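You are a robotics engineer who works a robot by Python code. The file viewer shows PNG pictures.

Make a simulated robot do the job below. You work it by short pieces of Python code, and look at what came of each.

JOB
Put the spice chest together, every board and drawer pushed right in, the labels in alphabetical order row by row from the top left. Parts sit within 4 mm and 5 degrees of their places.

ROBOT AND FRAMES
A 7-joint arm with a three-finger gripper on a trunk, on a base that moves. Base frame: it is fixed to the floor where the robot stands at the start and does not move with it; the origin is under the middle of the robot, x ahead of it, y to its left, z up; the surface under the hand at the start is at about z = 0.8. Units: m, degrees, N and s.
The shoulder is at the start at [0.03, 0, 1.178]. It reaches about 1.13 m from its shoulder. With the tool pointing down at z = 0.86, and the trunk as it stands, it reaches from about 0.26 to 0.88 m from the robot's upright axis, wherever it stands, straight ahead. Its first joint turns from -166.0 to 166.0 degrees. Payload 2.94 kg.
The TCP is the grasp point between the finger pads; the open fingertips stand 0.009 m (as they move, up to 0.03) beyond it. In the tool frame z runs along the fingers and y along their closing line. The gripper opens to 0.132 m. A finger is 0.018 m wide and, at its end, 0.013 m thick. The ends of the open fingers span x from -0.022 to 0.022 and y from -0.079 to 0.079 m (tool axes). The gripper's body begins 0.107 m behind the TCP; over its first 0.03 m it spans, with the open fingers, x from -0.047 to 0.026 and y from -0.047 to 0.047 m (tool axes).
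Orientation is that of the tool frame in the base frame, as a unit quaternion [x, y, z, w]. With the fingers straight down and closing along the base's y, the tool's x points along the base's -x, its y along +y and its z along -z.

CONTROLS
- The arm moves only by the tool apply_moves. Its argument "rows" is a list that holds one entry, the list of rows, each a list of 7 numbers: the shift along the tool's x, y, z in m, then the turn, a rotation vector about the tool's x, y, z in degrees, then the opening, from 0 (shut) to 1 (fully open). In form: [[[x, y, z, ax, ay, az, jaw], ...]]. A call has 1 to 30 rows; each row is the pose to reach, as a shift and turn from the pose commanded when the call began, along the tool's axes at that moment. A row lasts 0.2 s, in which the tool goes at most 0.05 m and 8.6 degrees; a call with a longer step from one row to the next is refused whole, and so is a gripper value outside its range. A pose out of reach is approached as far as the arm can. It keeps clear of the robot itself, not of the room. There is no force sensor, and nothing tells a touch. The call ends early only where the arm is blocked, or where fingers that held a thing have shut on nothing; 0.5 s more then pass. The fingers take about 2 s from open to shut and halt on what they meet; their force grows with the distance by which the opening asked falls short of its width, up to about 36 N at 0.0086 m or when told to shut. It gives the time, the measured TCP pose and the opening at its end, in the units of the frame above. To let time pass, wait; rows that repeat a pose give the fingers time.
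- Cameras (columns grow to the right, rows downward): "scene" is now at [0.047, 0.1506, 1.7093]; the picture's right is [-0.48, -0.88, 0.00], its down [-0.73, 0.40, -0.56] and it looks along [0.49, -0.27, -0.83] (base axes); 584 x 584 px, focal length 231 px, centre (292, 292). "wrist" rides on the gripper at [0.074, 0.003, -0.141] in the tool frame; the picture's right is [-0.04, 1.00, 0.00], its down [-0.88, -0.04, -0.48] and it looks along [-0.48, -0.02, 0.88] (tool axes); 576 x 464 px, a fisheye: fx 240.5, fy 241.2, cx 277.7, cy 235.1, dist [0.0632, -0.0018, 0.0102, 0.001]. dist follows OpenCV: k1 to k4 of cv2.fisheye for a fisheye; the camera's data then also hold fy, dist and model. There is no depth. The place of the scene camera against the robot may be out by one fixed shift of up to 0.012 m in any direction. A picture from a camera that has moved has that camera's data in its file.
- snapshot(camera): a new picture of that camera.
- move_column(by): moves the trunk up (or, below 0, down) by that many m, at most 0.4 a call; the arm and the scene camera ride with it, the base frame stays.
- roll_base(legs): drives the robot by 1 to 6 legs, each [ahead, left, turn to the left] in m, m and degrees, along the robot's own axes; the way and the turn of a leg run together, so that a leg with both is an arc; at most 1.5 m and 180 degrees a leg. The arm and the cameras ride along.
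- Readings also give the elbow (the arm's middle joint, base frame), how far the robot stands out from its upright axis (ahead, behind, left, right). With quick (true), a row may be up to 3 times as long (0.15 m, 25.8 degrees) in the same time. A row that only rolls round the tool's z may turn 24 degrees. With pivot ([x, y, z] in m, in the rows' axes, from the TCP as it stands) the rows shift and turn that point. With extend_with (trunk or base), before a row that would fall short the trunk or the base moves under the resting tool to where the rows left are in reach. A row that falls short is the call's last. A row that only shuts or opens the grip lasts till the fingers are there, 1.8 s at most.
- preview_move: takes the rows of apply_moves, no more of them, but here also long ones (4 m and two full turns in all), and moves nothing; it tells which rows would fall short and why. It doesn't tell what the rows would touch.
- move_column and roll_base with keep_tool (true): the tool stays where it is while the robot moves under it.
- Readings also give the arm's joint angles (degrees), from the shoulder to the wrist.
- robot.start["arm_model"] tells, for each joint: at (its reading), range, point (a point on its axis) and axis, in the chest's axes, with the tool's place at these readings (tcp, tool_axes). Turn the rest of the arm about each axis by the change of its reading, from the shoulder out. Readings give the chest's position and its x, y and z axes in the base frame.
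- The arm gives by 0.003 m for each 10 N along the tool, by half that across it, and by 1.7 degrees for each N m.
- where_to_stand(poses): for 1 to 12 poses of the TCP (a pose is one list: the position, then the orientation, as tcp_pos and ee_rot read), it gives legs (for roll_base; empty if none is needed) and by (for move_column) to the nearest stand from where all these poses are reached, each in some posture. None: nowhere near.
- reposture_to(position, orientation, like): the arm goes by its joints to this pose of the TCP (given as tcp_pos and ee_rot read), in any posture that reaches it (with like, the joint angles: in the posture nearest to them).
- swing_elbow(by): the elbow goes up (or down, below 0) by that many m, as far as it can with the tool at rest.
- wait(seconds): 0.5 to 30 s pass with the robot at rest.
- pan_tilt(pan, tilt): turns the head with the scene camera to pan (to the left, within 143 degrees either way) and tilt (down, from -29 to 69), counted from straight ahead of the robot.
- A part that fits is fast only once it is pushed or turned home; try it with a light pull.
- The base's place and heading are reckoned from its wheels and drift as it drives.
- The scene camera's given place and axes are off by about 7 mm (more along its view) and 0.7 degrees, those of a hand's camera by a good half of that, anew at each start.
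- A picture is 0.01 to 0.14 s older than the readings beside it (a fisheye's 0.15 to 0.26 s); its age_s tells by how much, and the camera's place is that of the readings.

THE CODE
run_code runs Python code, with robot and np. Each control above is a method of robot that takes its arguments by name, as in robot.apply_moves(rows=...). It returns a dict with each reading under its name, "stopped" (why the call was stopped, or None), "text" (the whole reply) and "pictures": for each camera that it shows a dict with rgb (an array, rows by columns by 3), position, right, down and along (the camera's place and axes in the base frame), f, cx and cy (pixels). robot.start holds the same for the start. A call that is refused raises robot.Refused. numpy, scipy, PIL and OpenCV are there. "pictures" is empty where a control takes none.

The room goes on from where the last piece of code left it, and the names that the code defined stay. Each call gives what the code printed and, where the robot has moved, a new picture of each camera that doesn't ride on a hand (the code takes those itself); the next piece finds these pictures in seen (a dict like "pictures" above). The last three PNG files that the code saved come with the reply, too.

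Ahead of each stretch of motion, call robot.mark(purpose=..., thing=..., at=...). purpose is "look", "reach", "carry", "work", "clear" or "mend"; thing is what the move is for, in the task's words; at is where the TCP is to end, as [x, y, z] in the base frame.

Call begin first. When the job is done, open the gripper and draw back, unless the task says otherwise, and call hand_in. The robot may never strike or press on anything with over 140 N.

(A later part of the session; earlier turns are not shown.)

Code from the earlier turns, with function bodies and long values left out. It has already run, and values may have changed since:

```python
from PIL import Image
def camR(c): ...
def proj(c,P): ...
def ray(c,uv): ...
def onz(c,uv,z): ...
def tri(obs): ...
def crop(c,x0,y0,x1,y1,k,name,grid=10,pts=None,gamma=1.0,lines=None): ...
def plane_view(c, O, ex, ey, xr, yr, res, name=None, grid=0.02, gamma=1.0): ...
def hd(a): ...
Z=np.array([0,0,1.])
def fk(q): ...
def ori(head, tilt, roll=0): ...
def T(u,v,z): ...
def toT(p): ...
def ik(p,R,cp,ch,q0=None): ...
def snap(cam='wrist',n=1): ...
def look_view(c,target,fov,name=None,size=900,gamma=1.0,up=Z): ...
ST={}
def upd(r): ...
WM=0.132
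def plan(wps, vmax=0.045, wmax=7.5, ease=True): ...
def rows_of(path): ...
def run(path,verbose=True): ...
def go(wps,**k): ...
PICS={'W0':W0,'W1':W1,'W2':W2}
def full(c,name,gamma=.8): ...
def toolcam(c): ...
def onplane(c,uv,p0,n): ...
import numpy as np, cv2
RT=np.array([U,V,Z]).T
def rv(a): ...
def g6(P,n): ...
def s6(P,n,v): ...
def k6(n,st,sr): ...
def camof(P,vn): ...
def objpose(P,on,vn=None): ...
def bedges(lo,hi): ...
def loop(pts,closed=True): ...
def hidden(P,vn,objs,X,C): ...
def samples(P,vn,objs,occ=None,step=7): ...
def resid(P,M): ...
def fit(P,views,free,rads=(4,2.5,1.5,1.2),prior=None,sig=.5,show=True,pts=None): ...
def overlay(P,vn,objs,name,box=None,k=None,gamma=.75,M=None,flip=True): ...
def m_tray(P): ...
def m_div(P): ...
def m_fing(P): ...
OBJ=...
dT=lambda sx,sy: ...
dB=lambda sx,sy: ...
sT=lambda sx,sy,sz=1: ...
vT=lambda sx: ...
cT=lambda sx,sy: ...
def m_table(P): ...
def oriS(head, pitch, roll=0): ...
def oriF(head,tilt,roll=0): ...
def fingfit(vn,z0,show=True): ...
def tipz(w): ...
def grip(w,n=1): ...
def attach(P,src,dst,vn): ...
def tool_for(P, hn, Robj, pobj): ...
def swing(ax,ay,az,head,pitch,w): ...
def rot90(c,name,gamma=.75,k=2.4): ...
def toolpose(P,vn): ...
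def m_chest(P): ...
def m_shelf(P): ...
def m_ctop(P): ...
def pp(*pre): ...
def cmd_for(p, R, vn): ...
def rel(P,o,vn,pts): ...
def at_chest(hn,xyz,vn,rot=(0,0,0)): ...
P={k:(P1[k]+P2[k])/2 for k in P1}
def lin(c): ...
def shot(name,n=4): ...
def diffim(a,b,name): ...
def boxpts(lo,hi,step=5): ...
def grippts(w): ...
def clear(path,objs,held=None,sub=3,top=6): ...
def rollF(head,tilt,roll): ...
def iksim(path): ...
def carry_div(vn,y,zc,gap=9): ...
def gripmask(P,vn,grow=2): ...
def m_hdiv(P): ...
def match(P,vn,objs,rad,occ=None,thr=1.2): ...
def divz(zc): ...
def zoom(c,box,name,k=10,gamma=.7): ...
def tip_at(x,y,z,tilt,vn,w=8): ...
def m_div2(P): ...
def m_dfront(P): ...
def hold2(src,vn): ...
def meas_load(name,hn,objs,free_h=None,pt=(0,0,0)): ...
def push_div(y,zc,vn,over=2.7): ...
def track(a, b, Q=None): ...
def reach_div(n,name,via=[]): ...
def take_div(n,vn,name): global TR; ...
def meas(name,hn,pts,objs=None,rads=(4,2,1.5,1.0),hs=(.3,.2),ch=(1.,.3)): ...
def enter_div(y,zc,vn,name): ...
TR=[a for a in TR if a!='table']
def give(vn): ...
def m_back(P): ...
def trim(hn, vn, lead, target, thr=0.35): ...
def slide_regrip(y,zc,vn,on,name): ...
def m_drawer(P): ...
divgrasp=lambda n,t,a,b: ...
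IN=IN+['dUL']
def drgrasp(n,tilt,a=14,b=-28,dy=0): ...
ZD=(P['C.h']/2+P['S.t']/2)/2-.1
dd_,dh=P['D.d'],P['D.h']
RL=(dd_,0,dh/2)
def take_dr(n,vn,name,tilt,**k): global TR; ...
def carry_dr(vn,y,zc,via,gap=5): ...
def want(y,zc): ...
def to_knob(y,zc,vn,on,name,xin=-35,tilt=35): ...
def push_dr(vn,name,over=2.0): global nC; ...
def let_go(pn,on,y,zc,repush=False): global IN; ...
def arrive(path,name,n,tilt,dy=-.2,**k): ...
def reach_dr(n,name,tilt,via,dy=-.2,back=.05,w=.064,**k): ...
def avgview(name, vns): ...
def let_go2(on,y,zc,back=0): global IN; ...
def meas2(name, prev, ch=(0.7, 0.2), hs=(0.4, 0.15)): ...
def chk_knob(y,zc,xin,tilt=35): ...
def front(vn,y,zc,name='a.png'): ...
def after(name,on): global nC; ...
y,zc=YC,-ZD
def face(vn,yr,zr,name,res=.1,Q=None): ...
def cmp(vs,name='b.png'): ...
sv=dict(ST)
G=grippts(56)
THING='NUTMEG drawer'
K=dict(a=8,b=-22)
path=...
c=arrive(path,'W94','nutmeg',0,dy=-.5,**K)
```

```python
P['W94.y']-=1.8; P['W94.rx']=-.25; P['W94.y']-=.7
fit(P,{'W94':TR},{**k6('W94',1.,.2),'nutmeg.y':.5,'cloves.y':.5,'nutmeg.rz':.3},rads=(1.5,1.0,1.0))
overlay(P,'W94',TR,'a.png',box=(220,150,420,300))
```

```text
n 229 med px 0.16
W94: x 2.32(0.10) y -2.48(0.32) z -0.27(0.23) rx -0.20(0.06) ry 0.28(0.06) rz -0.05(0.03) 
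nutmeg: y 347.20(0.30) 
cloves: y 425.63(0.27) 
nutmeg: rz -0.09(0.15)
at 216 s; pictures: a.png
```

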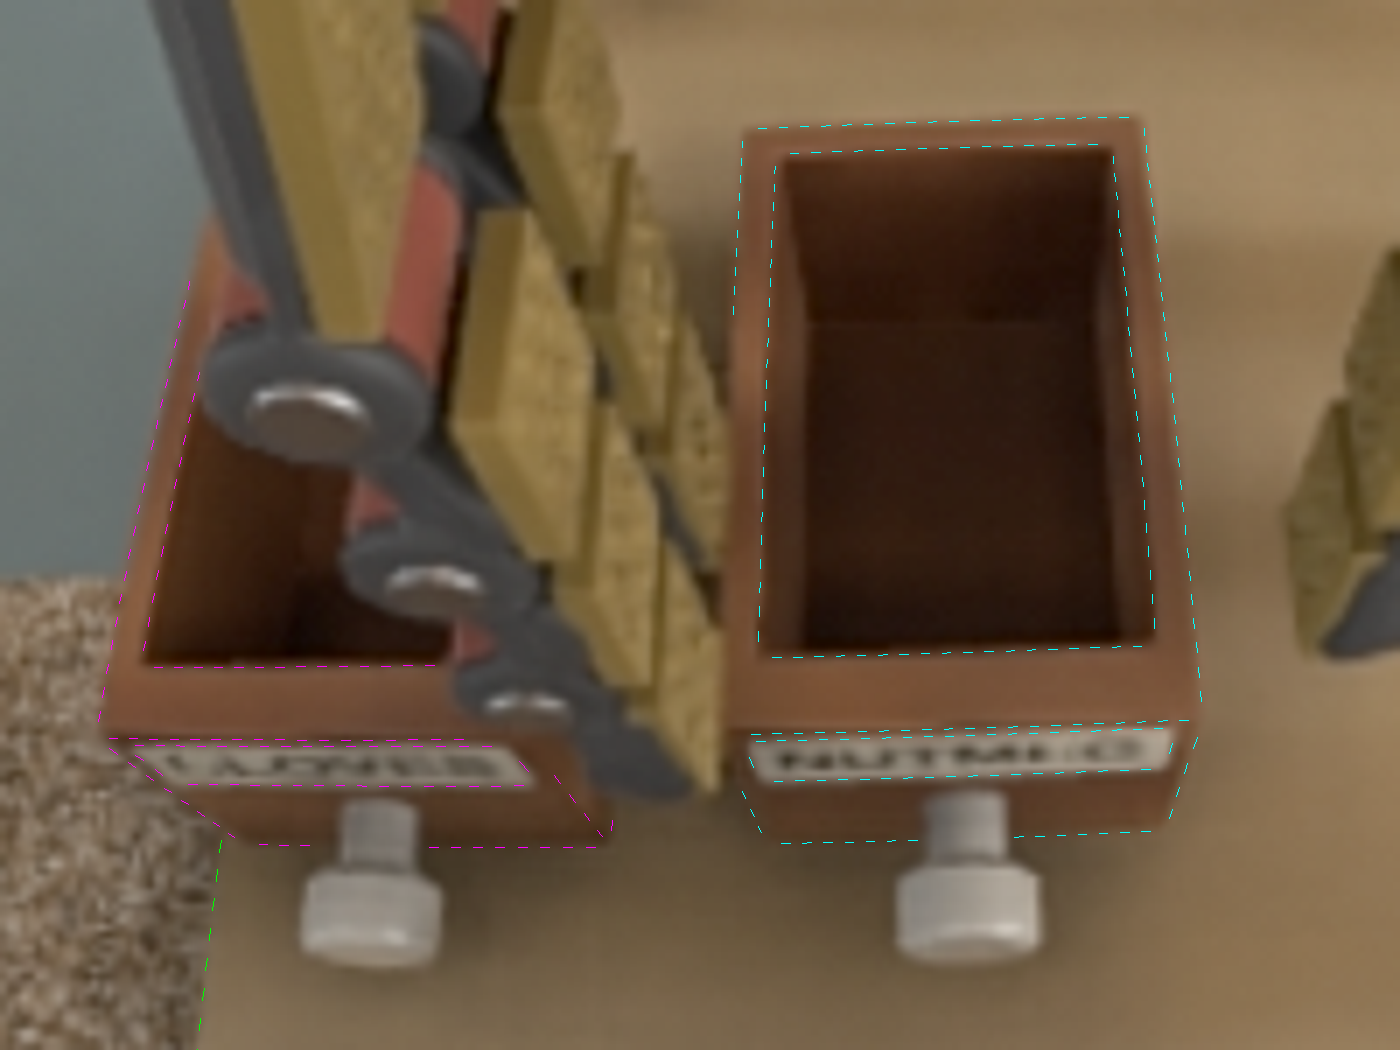

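```python
for v in ('W63','W64','W71','W72','W79','W80','W87','W88','W94'):
    c=PICS[v]; print(v,toT(c['cp']).round(4),'true-cmd',(toolpose(P,v)[1]-toT(c['cp'])*1000).round(2),'read-cmd',(toT(c['tcp']-c['cp'])*1000).round(2))
r=robot.snapshot(camera='wrist'); print([ (k,r[k]) for k in r if k not in('pictures','text')])
c=shot('W94b'); s6(P,'W94b',g6(P,'W94')); fit(P,{'W94b':TR},k6('W94b',1.,.2),rads=(1.5,1.0)); print((toolpose(P,'W94b')[1]-toT(c['cp'])*1000).round(2))
```

```text
W63 [ 0.5621 -0.1179  0.9006] true-cmd [-0.91  0.88 -0.23] read-cmd [-2.16  0.45  0.63]
W64 [ 0.5911 -0.1185  0.8617] true-cmd [0.8  0.71 1.58] read-cmd [ 0.26 -1.46  2.32]
W71 [ 0.563  -0.0405  0.9036] true-cmd [ 1.72 -1.67  1.08] read-cmd [-0.19 -2.9   2.48]
W72 [ 0.5876 -0.0382  0.8604] true-cmd [0.69 0.46 0.95] read-cmd [-0.91  0.76  1.13]
W79 [0.5693 0.0383 0.9078] true-cmd [ 0.02 -2.57  1.13] read-cmd [-0.13 -0.33  0.99]
W80 [0.5911 0.0423 0.8619] true-cmd [-0.1   0.7  -0.35] read-cmd [-1.11  0.01 -0.39]
W87 [0.7209 0.0469 0.9077] true-cmd [-0.89 -0.57 -0.04] read-cmd [-2.05 -3.16  1.19]
W88 [0.7204 0.0721 0.8631] true-cmd [-2.6   0.82  0.13] read-cmd [-1.73 -1.54  0.94]
W94 [0.5983 0.196  0.9085] true-cmd [ 2.09 -4.   -0.04] read-cmd [-2.05 -3.56  0.88]
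[('stopped', None), ('taken', '')]
n 230 med px 0.15
W94b: x 2.33(0.09) y -2.48(0.11) z -0.27(0.17) rx -0.20(0.04) ry 0.29(0.06) rz -0.05(0.03) 
[ 2.1  -4.   -0.04]
at 216 s; pictures: none, as the robot has not moved
```

```python
pg,Rg=drgrasp('nutmeg',0,dy=-.4,**K); _,Rc_=cmd_for(pg,Rg,'W94')
off=np.array([1.2,-1.2,.3])
run([(pg-RT@off/1000+Z*.026,Rc_,ST['jaw'])])
c=shot('W95'); s6(P,'W95',g6(P,'W94')*np.array([.7,.4,1,1,1,1]))
fit(P,{'W95':TR},k6('W95',1.5,.1),rads=(3,1.5,1.0)); print((toolpose(P,'W95')[1]-toT(c['cp'])*1000).round(2),'vs grasp',(toolpose(P,'W95')[1]-toT(pg)*1000).round(2))
overlay(P,'W95',TR,'a.png',box=(220,150,420,300))
```

```text
t 216.9 T [0.5959 0.1961 0.8975] err mm [-0.3 -2.4 -0.5] deg [-0.23 -0.03  0.02] w 0.0614 q [11.2, 26.6, 22.1, 68.8, -0.3, 61.9, 38.0] elbow [ 0.29 -0.05  1.32] trunk 1.0075
n 237 med px 0.16
W95: x 1.64(0.08) y -2.73(0.10) z 2.15(0.16) rx -0.21(0.04) ry 0.20(0.05) rz -0.05(0.03) 
[ 1.53 -3.57  1.71] vs grasp [ 0.33 -2.37 27.41]
at 217 s; pictures: scene, a.png
```

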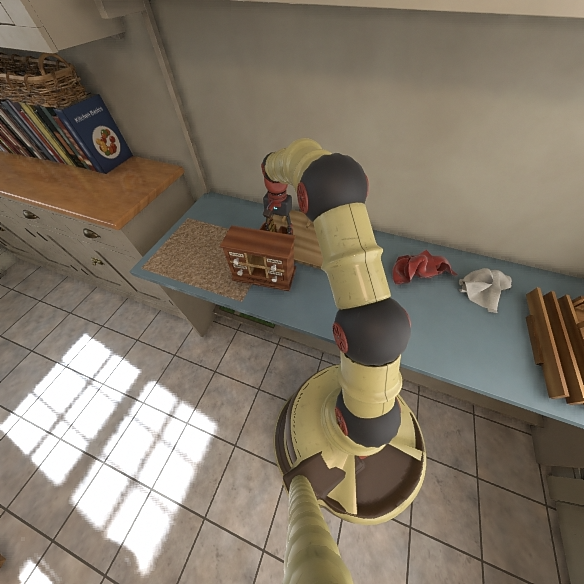

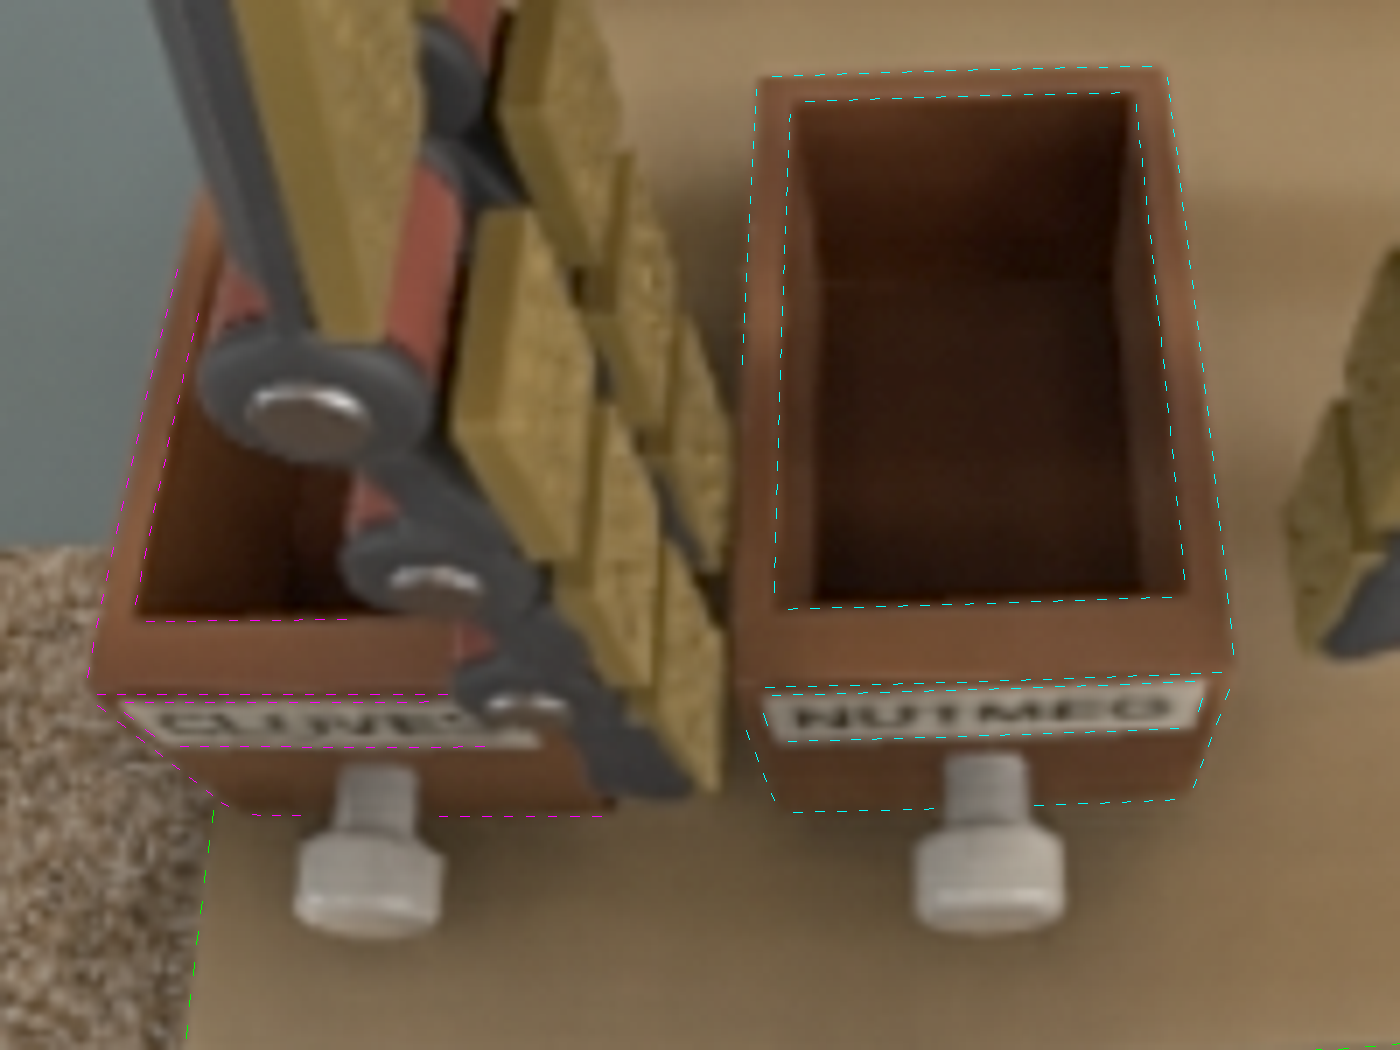

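```python
def take2(n,name,off,Rc_,**k):
    global TR
    pg,Rg=drgrasp(n,0,**k); pg=pg-RT@np.array(off)/1000; j=ST['jaw']; h=(ST['cp']-pg)[2]
    path=[(pg+Z*z,Rc_,j) for z in ((h+.023)/2,.023,.011,0) if z<h-.002]
    r=run(path+[(pg,Rc_,.044/WM)]); c=shot(name); TR=[a for a in TR if a!=n]
    s6(P,name,np.r_[np.array(off)*.7,-.2,.2,0])
    fit(P,{name:TR},k6(name,1.5,.2),rads=(4,2,1.2))
    attach(P,n,'hr',name); print(g6(P,'hr').round(2)); P['hr.y']=-.4; fit(P,{name:['hr']},k6('hr',1.5,.6),rads=(2.5,1.5,1.2)); OBJ['hr']['boost']=2; return r
take2('nutmeg','W96',(1.2,-2.9,1.),Rc_,dy=-.4,**K)
print((toolpose(P,'W96')[1]-toT(ST['cp'])*1000).round(2))
overlay(P,'W96',TR+['hr'],'a.png',box=(200,150,420,330))
```

```text
t 219.0 T [0.5962 0.1989 0.8703] err mm [-0.1 -1.3 -1. ] deg [0.08 0.15 0.13] w 0.0566 q [11.3, 27.8, 23.2, 69.0, 0.2, 59.3, 37.6] elbow [ 0.29 -0.04  1.31] trunk 1.0075
n 134 med px 0.11
W96: x 1.30(0.15) y -1.48(0.38) z 0.09(0.33) rx -0.07(0.09) ry 0.03(0.10) rz -0.02(0.04) 
[ -8.15  -0.48 -54.47   0.     0.     0.  ]
n 91 med px 0.19
hr: x -7.71(0.32) y 0.11(0.30) z -55.00(0.43) rx 0.23(0.42) ry -0.30(0.21) rz -0.31(0.20) 
[ 1.34 -2.02 -0.12]
at 219 s; pictures: scene, a.png
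```

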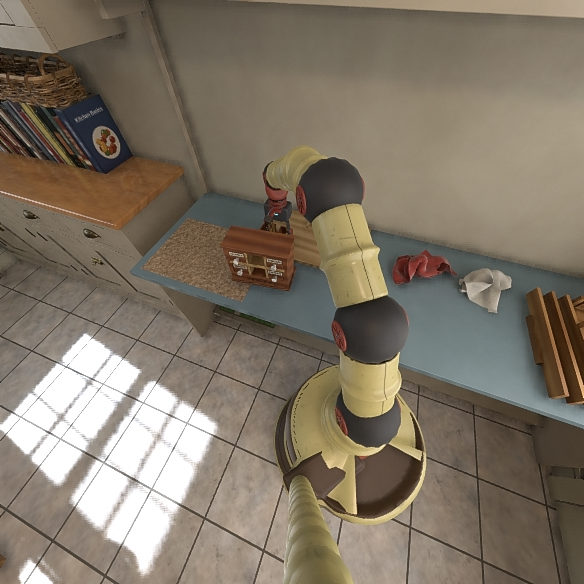

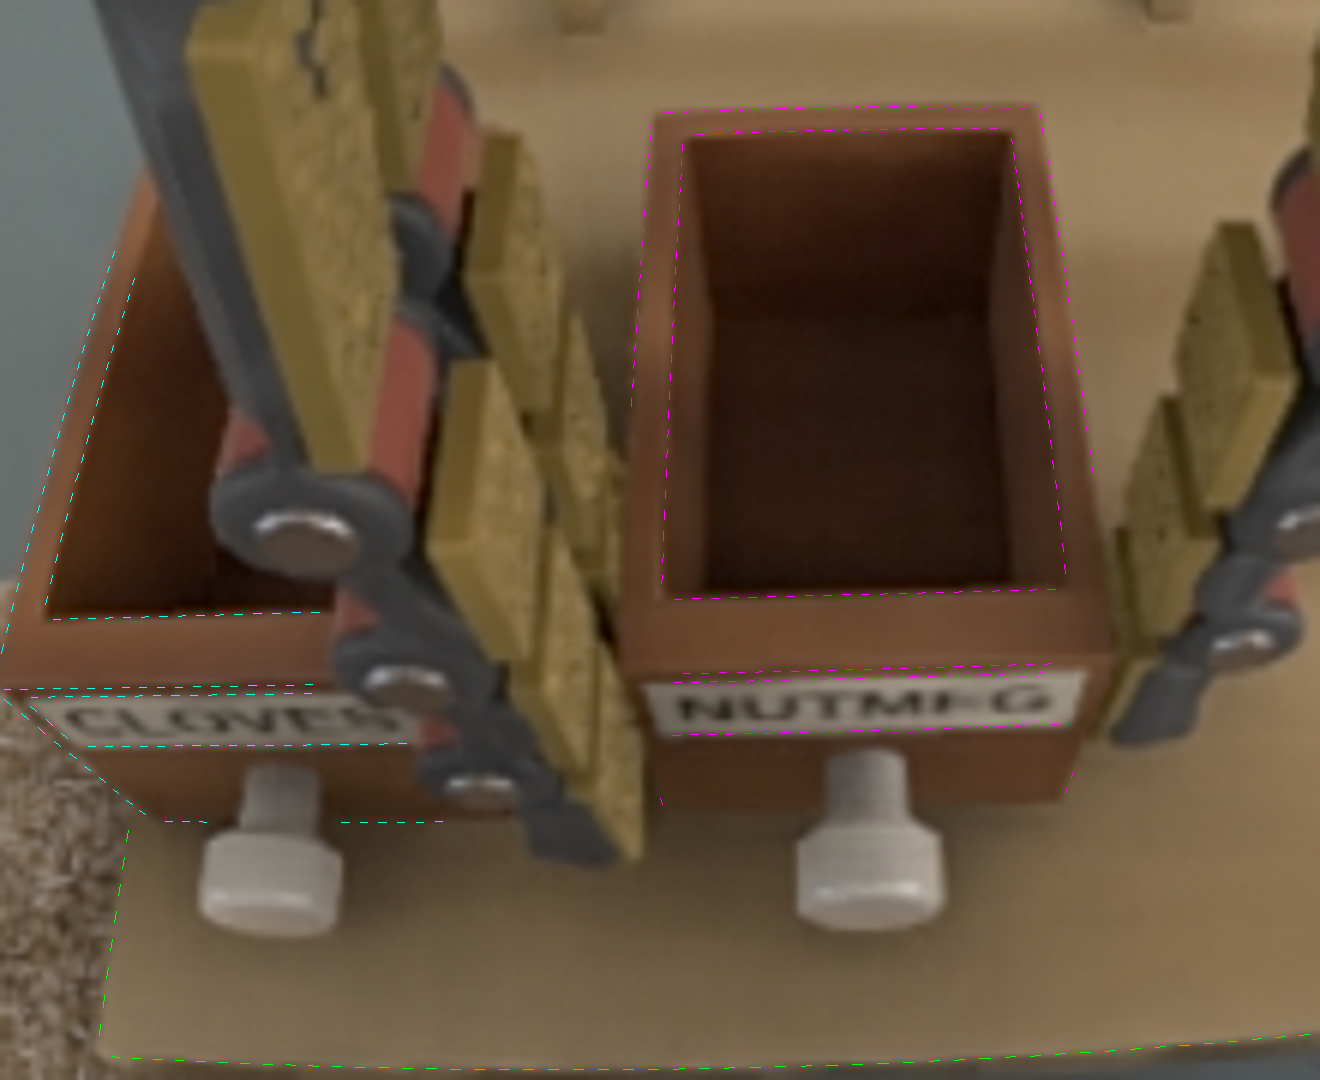

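```python
y,zc=0,-ZD
avgview('AM',['W82','W90','W81','W89'])
path=carry_dr('AM',y,zc,lambda s,m,Re:[(T(s[0],s[1]-.002,.93),None,None),(T(.58,.195,1.02),None,None),(T(.515,.193,1.078),oriF(2,0),None),(T(.33,.187,1.078),oriF(6,0),None),(T(.278,m[1],1.02),Re,None)],gap=6)
clear(path[1:-2],IN+TR,'hr',top=9); print(np.array([toT(p[0]) for p in path]).round(3)); print(robot.preview_move(rows=[rows_of(path)])['text']); iksim(path)
```

```text
clear: far-cloves 6.8@0, near-cloves 6.8@0, held-tray 9.4@0, held-chest 16.4@10, cam-chest 18.9@0, held-cloves 20.1@0, held-table 27.1@0, held-dUL 30.0@11, held-dUR 30.3@11
[[0.596 0.2   0.879]
 [0.596 0.199 0.901]
 [0.596 0.198 0.945]
 [0.589 0.196 0.988]
 [0.576 0.195 1.029]
 [0.548 0.194 1.062]
 [0.509 0.193 1.078]
 [0.465 0.191 1.078]
 [0.422 0.19  1.078]
 [0.378 0.189 1.078]
 [0.335 0.187 1.078]
 [0.297 0.186 1.058]
 [0.278 0.185 1.02 ]
 [0.278 0.185 0.977]
 [0.279 0.185 0.933]
 [0.28  0.185 0.916]
 [0.294 0.187 0.915]
 [0.308 0.19  0.915]]
every row is in reach
[11. 29. 23. 68. -0. 60. 38.] 0.0
[11. 28. 22. 68. -0. 63. 38.] 0.0
[11. 27. 20. 67. -0. 67. 38.] 0.0
[11. 25. 18. 66. -0. 71. 38.] 0.0
[10. 23. 16. 66. -0. 75. 39.] 0.0
[ 9. 19. 16. 68. -0. 77. 40.] 0.0
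[ 7. 15. 16. 72. -0. 77. 41.] 0.0
[ 4. 10. 18. 77. -0. 76. 43.] 0.0
[ 1.  5. 19. 82. -0. 74. 45.] 0.0
[-3.  1. 20. 86. -0. 73. 48.] 0.0
[-7. -3. 21. 90.  0. 72. 50.] 0.0
[-10.  -6.  22.  95.   0.  69.  52.] 0.0
[-12.  -7.  25.  98.   0.  64.  53.] 0.0
[-12.  -6.  28. 100.   0.  59.  53.] 0.0
[-12.  -5.  30. 101.   0.  53.  52.] 0.0
[-12.  -4.  31. 102.   0.  51.  52.] 0.0
[-11.  -3.  31. 100.   0.  51.  51.] 0.0
[-9. -2. 31. 99.  0. 52. 50.] 0.0
at 219 s; pictures: scene
```

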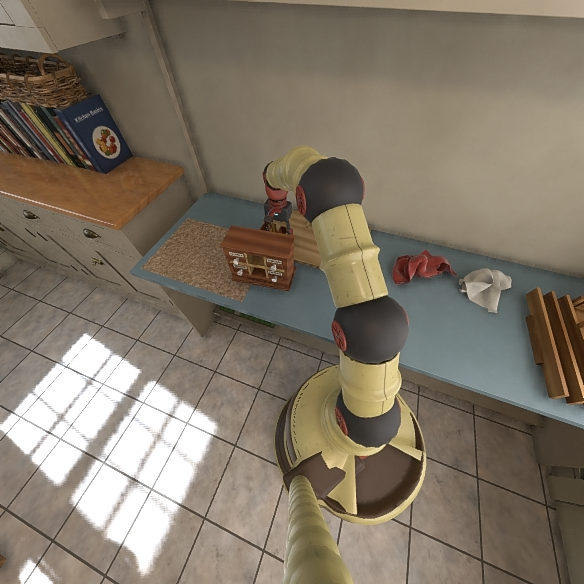

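```python
path=carry_dr('AM',y,zc,lambda s,m,Re:[(T(s[0],s[1]-.002,.93),None,None),(T(.58,.195,1.022),None,None),(T(.515,.193,1.08),oriF(2,0),None),(T(.32,.187,1.08),oriF(6,0),None),(T(.272,m[1],1.025),Re,None)],gap=6)
clear(path[1:-2],IN,'hr',top=4)
run(path); c=meas2('W97','W96',ch=(1,.3)); want(y,zc)
overlay(P,'W97',IN+TR+['hr'],'a.png',box=(100,140,460,400)); overlay(P,'W97',IN+TR+['hr'],'b.png',box=(220,270,340,360))
```

```text
clear: cam-chest 19.0@0, held-chest 20.8@10, held-table 27.2@0, held-iP 31.4@14
t 223.8 T [0.3062 0.1893 0.9149] err mm [-1.4 -0.3 -0.2] deg [-0.12 -0.17 -0.4 ] w 0.0566 q [-9.3, -2.3, 30.8, 99.6, 0.1, 51.7, 50.3] elbow [ 0.13 -0.12  1.41] trunk 1.0078
n 277 med px 0.34
W97: x -0.12(0.22) y -0.24(0.16) z 0.24(0.29) rx -0.33(0.08) ry -0.27(0.11) rz 0.10(0.08) 
hr: x -7.59(0.10) y 0.18(0.10) z -55.10(0.15) rx 0.29(0.13) ry -0.43(0.07) rz -0.33(0.08) 
chest: rz 7.91(0.09) 
[[ -7.54  28.45 -55.  ]
 [ -7.1  -27.56 -54.97]
 [ -7.86  28.48  -7.4 ]
 [ -7.42 -27.53  -7.36]
 [-95.43  -0.24 -55.58]] [-0.04 -0.39  0.44]
cell y 29 -29 z -56.66415691960613 -6.764156919606133
at 224 s; pictures: scene, a.png, b.png
```

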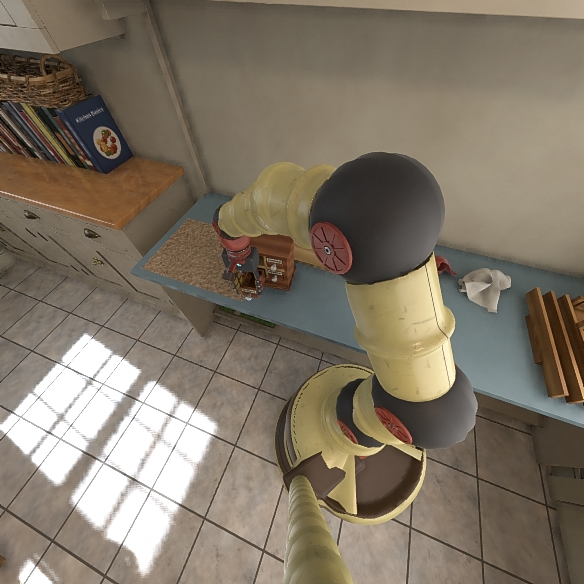

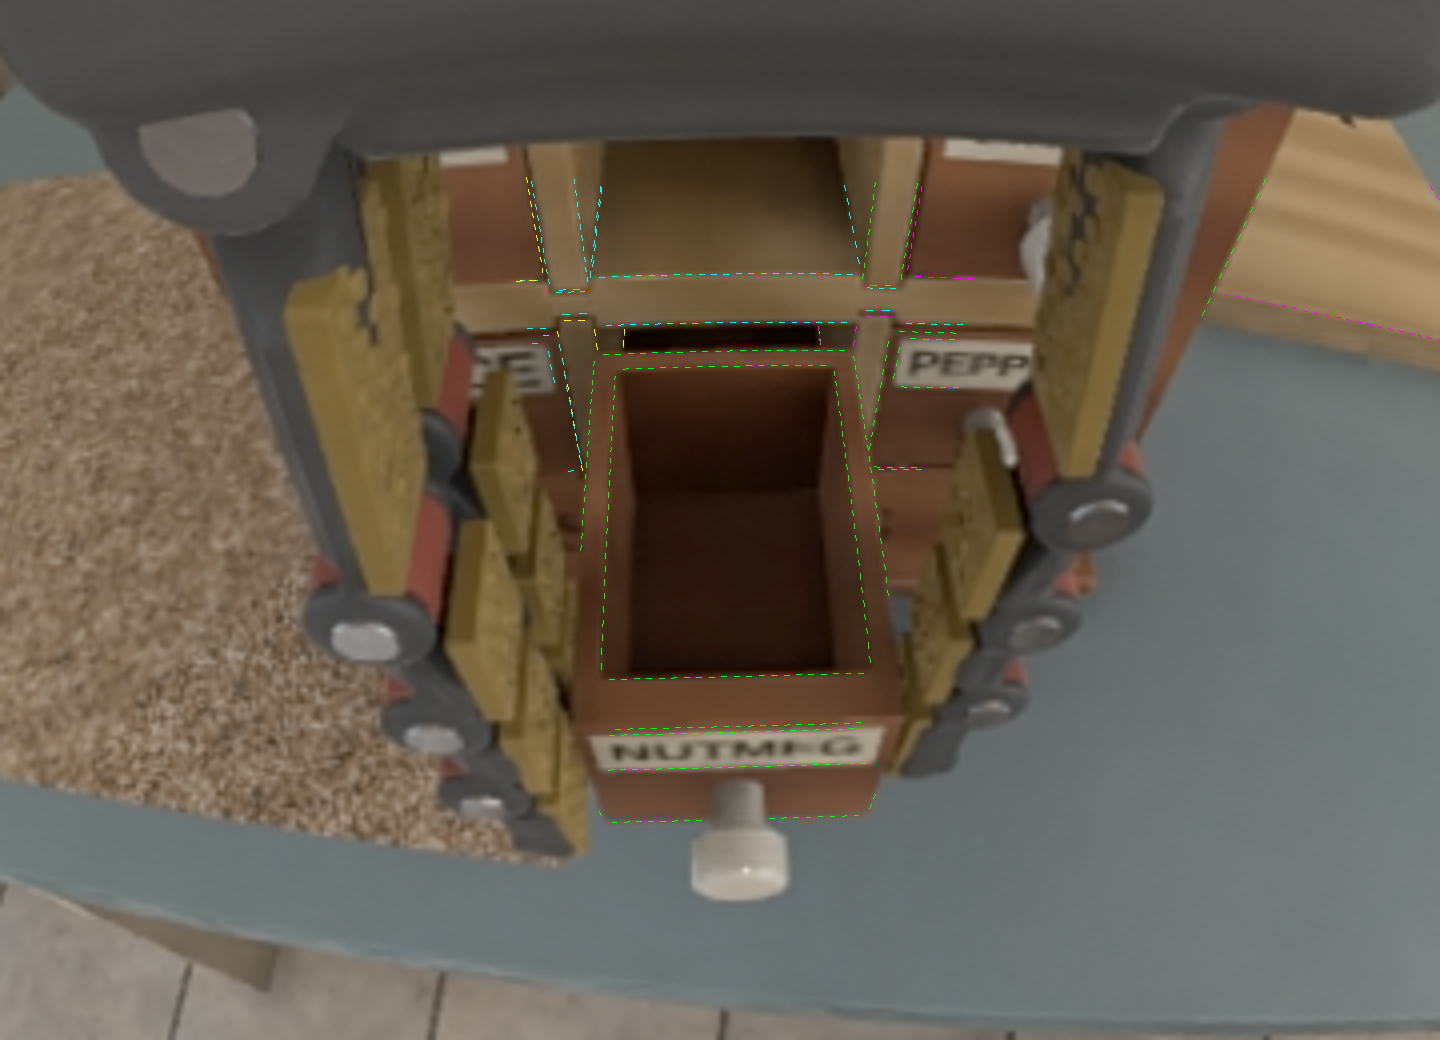

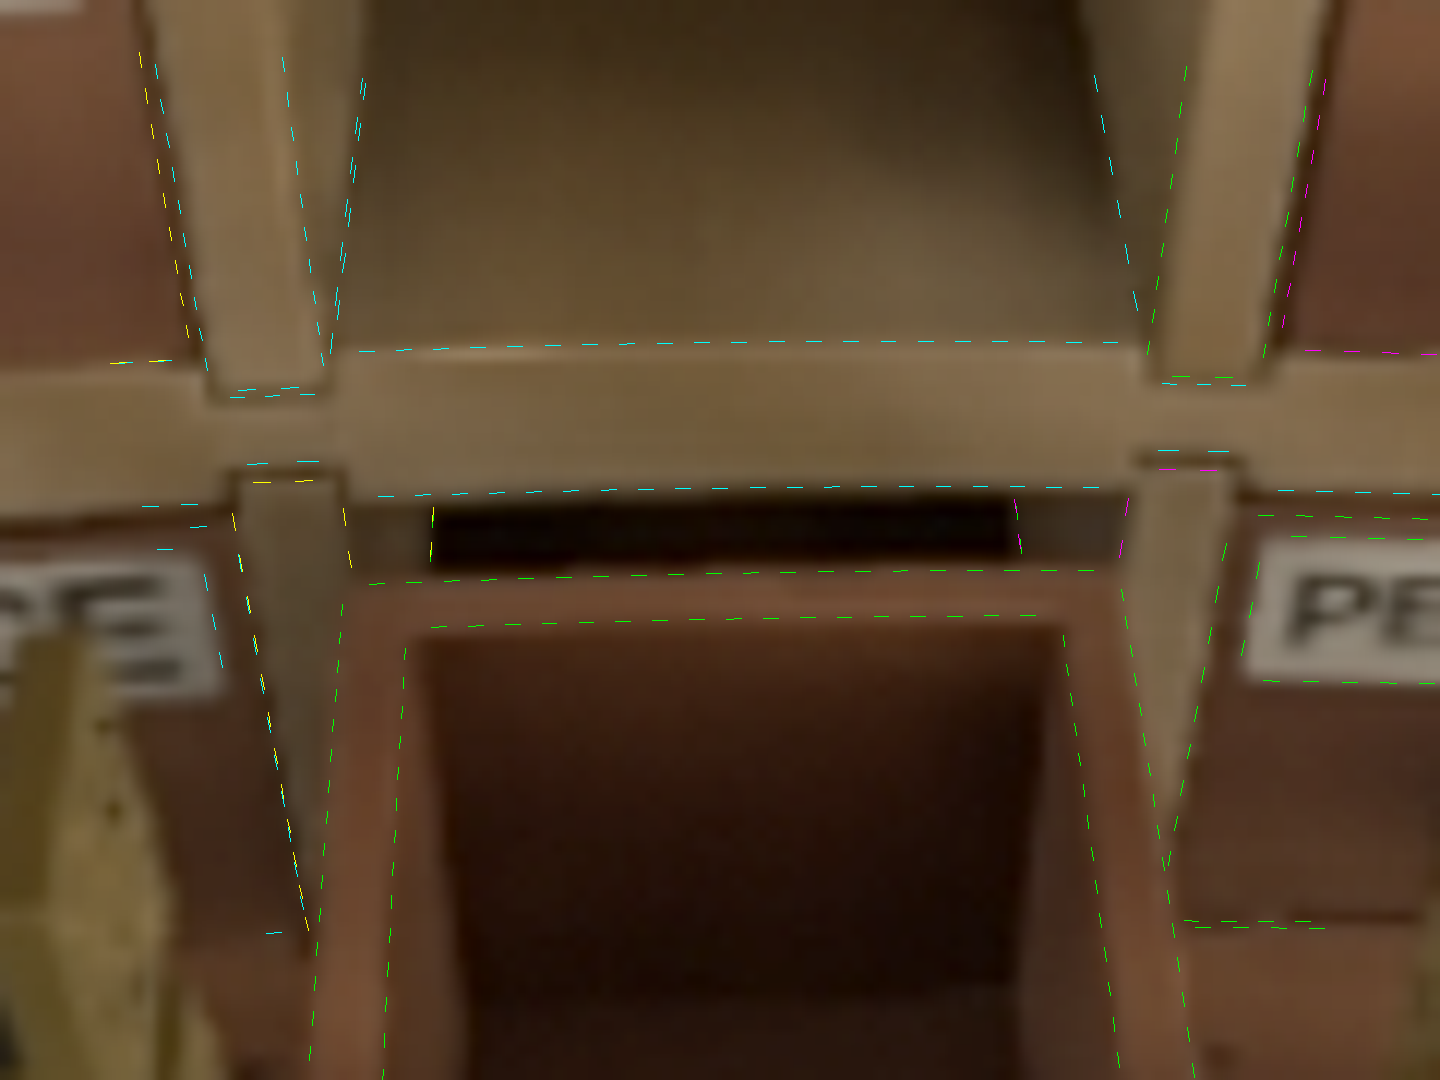

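```python
robot.mark(purpose='work',thing=THING,at=list(at_chest('hr',(-39,y,zc-dh/2),None)[0]))
run([trim('hr','W97',RL,(x,y,zc-.1),thr=.42)+(ST['jaw'],) for x in (-3.5,-1.2,1.2,4)])
c=meas2('W98','W97',ch=(.3,.1),hs=(.1,.05)); want(y,zc)
overlay(P,'W98',IN+TR+['hr'],'a.png',box=(220,270,340,360)); chk_knob(y,zc,-39)
```

```text
t 225.1 T [0.319  0.1897 0.914 ] err mm [ 0.  -1.7 -0.4] deg [-0.12 -0.18  0.05] w 0.0566 q [-8.2, -1.3, 30.7, 98.6, 0.1, 51.9, 49.2] elbow [ 0.13 -0.11  1.41] trunk 1.0078
n 262 med px 0.27
W98: x -0.03(0.16) y -0.30(0.13) z 0.09(0.23) rx -0.39(0.07) ry -0.25(0.11) rz 0.16(0.07) 
hr: x -7.59(0.05) y 0.15(0.06) z -55.08(0.08) rx 0.30(0.05) ry -0.47(0.04) rz -0.33(0.04) 
chest: rz 7.96(0.08) 
[[  4.56  27.93 -55.98]
 [  4.79 -28.09 -55.9 ]
 [  4.25  27.99  -8.38]
 [  4.48 -28.02  -8.3 ]
 [-83.43  -0.45 -56.52]] [-0.08 -0.38  0.24]
cell y 29 -29 z -56.66415691960613 -6.764156919606133
clear: far-chest 4.8@0, far-iA 6.9@1, thumb-iG 7.8@1, far-dUL 10.2@1
clear: far-iM 11.5@0, far-iA 12.3@0, thumb-iP 15.4@0, far-dLL 19.9@0
clear: far-dLL 3.5@1, far-iM 11.3@1, thumb-dLR 13.2@1, thumb-iP 16.2@1, far-ishelf 16.8@0
at 225 s; pictures: scene, a.png
```

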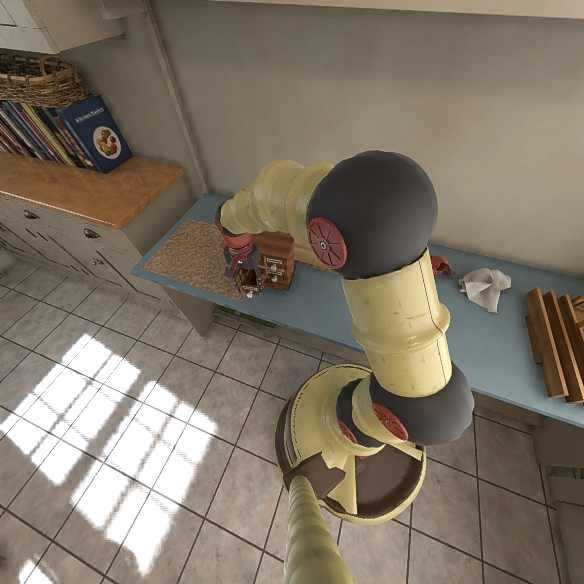

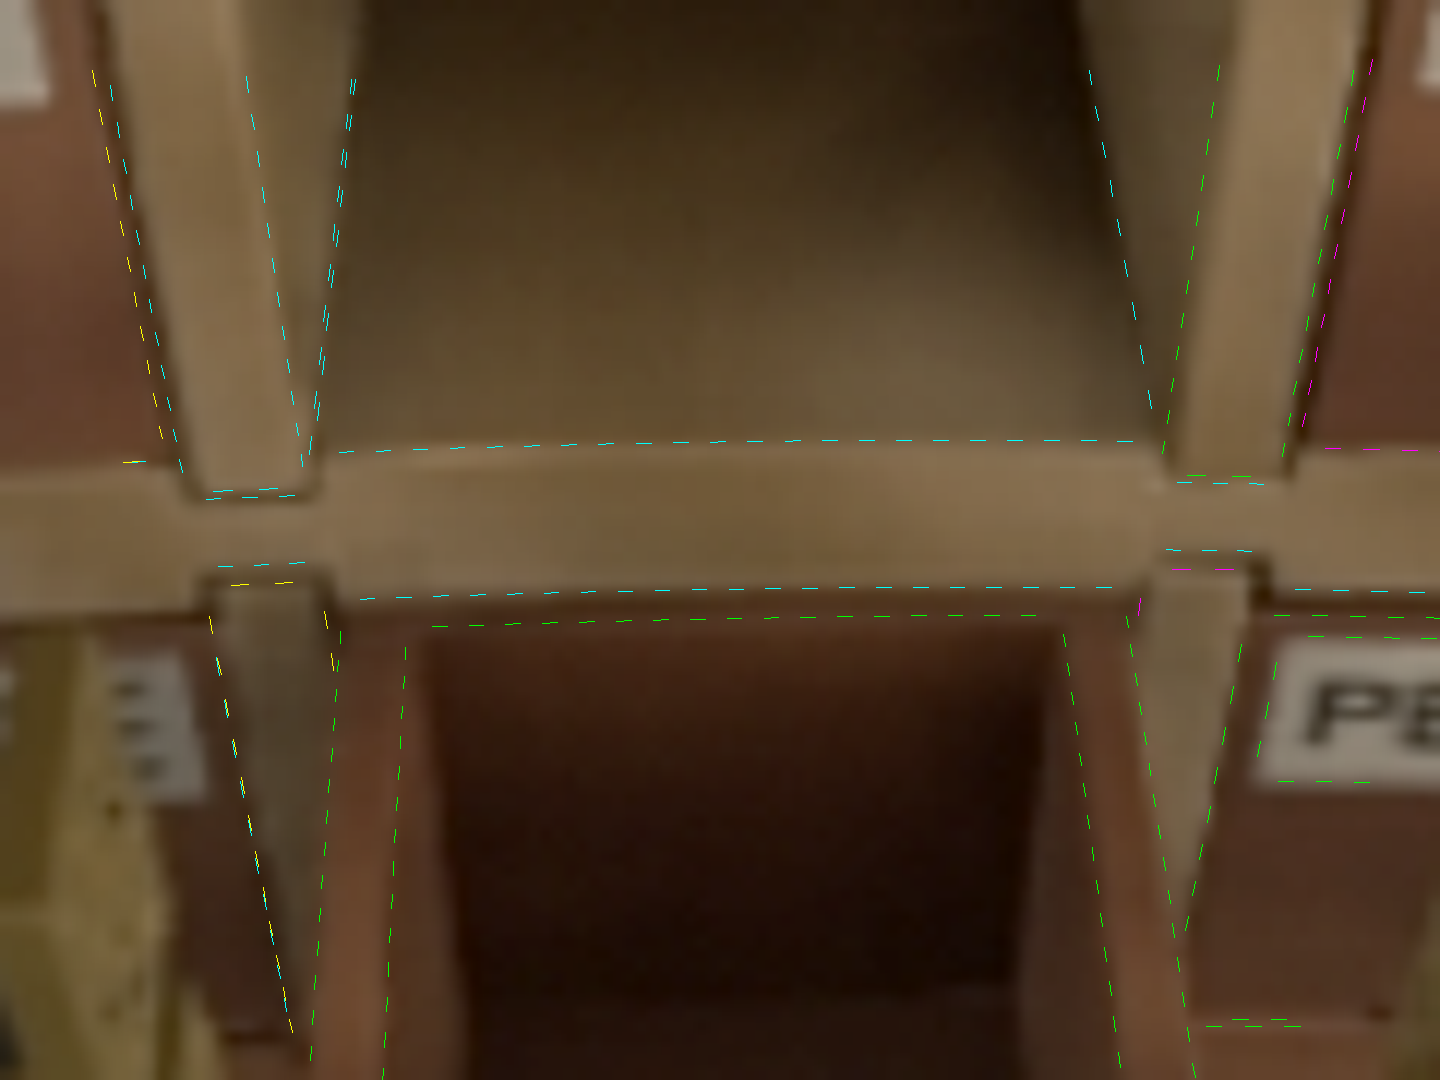

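```python
OBJ['cap']=dict(m=lambda P:(bedges((-6,-116,71.5),(99,116,79)),[]),parent='chest')
overlay(P,'W93',['cap','chest'],'a.png',box=(70,290,250,400)); overlay(P,'W86',['cap','chest'],'b.png',box=(160,300,260,400))
```

```text
at 225 s; pictures: a.png, b.png
```

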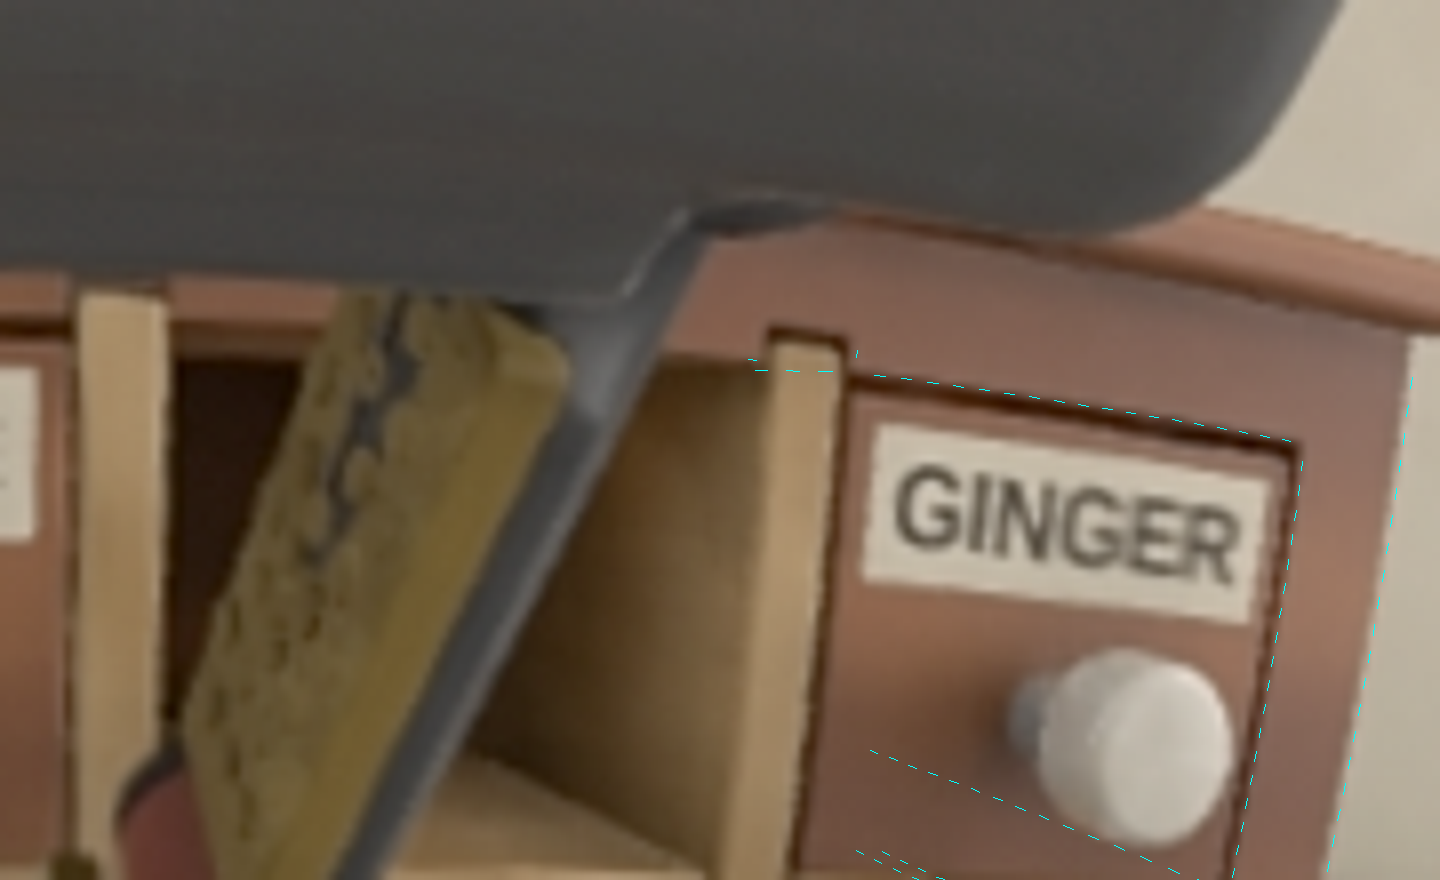

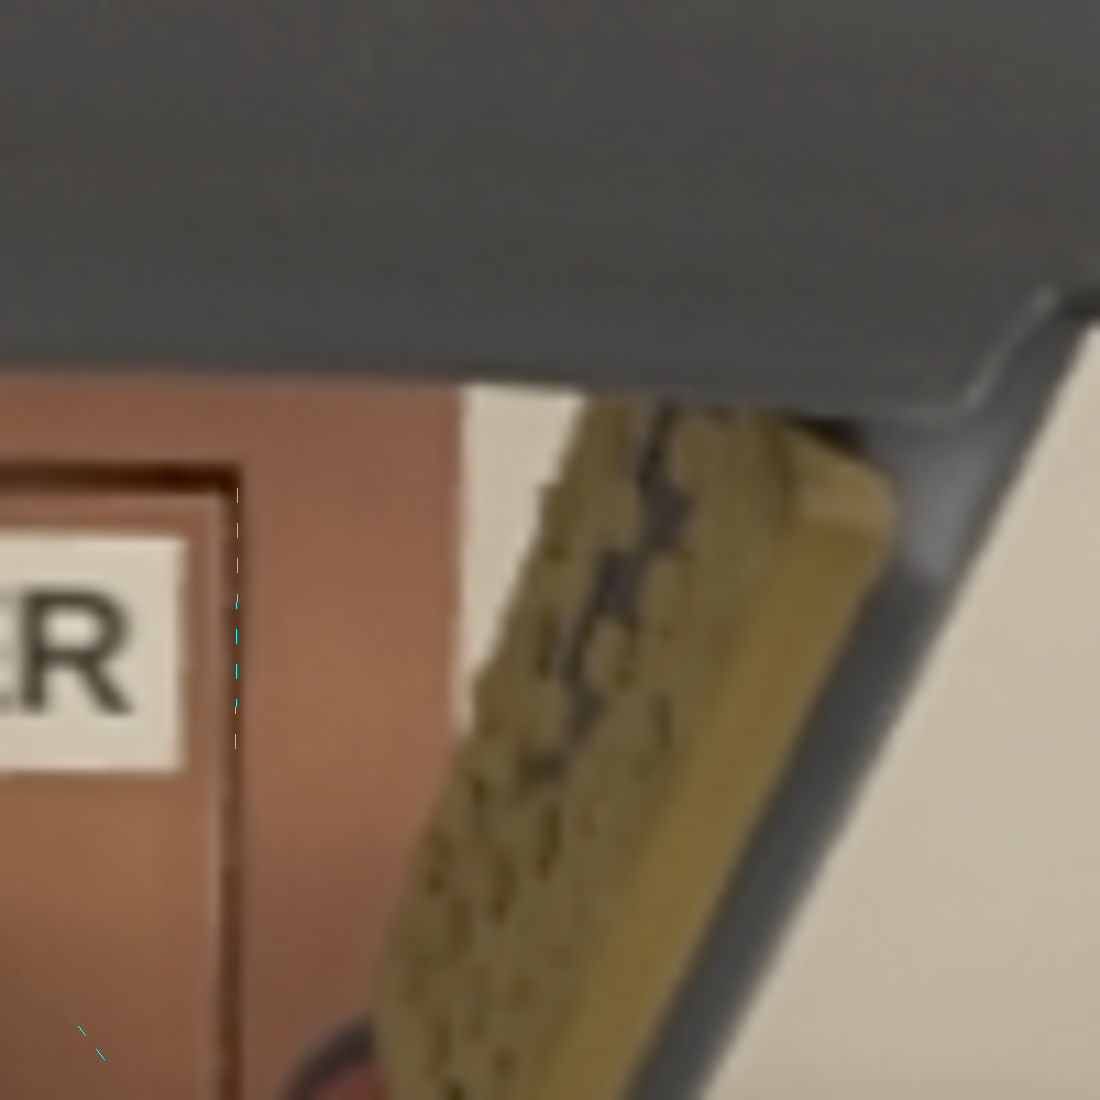

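```python
ims=[]
for v,Q in (('W93',P),('W77',PICS['W77']['Q']),('W69',PICS['W69']['Q'])):
    Rc,pc=objpose(Q,'chest'); print(v,((camof(Q,v)['position']-pc)@Rc).round(1))
    ims.append(np.hstack([np.array(face(v,(-140,-90),(-95,-55),None,.1,Q)),np.array(face(v,(85,135),(-95,-55),None,.1,Q))]))
Image.fromarray(np.vstack(ims)).save('a.png')
```

```text
W93 [-175.3   68.3   48. ]
W77 [-178.    73.   112.6]
W69 [-174.5  -65.2  111.9]
at 225 s; pictures: a.png
```

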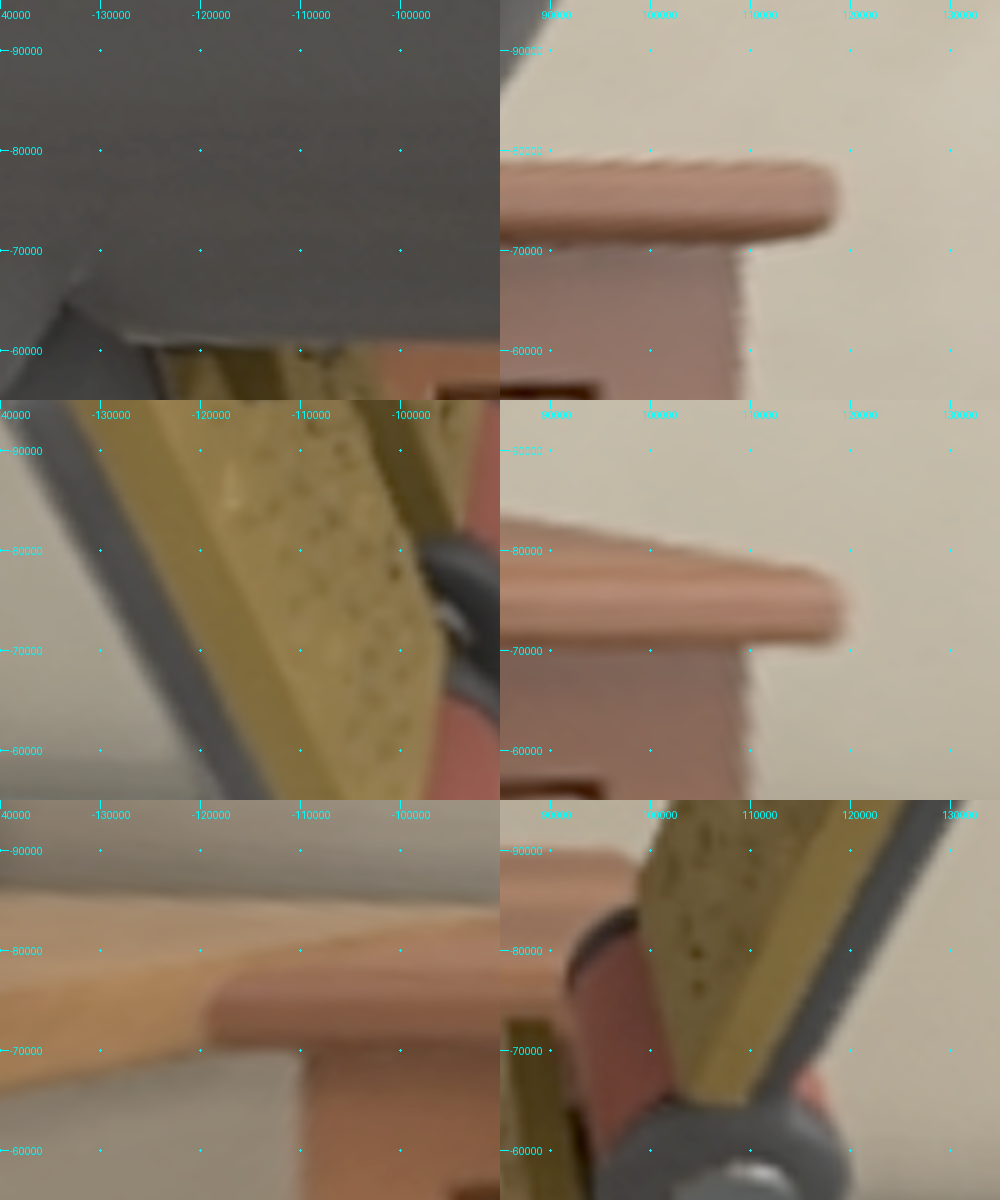

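```python
c=to_knob(y,zc,'W98','iN','W99',xin=-38.5,tilt=35)
overlay(P,'W99',IN+TR+['iN'],'a.png',box=(140,120,420,340))
```

```text
clear: far-chest 4.0@3, far-iA 6.4@4, thumb-iG 8.3@4, far-dUL 9.4@4
t 230.0 T [0.3199 0.1906 0.8942] err mm [ 0.6 -0.9  0.3] deg [-0.17  0.07 -0.17] w 0.017 q [-24.5, -13.8, 46.0, 105.1, -53.5, 40.1, 108.0] elbow [ 0.08 -0.13  1.39] trunk 1.0077
n 160 med px 0.20
W99: x 0.72(0.53) y -0.50(0.61) z -0.07(0.13) rx -0.18(0.05) ry -0.10(0.07) rz -0.03(0.11) 
chest: x 394.03(0.53) y 201.30(0.53) rz 8.02(0.15) 
iN: x -39.82(1.58) y -0.00(1.00) z -56.87(0.50) ry -0.24(0.64) rz -0.02(0.70)
at 230 s; pictures: scene, a.png
```

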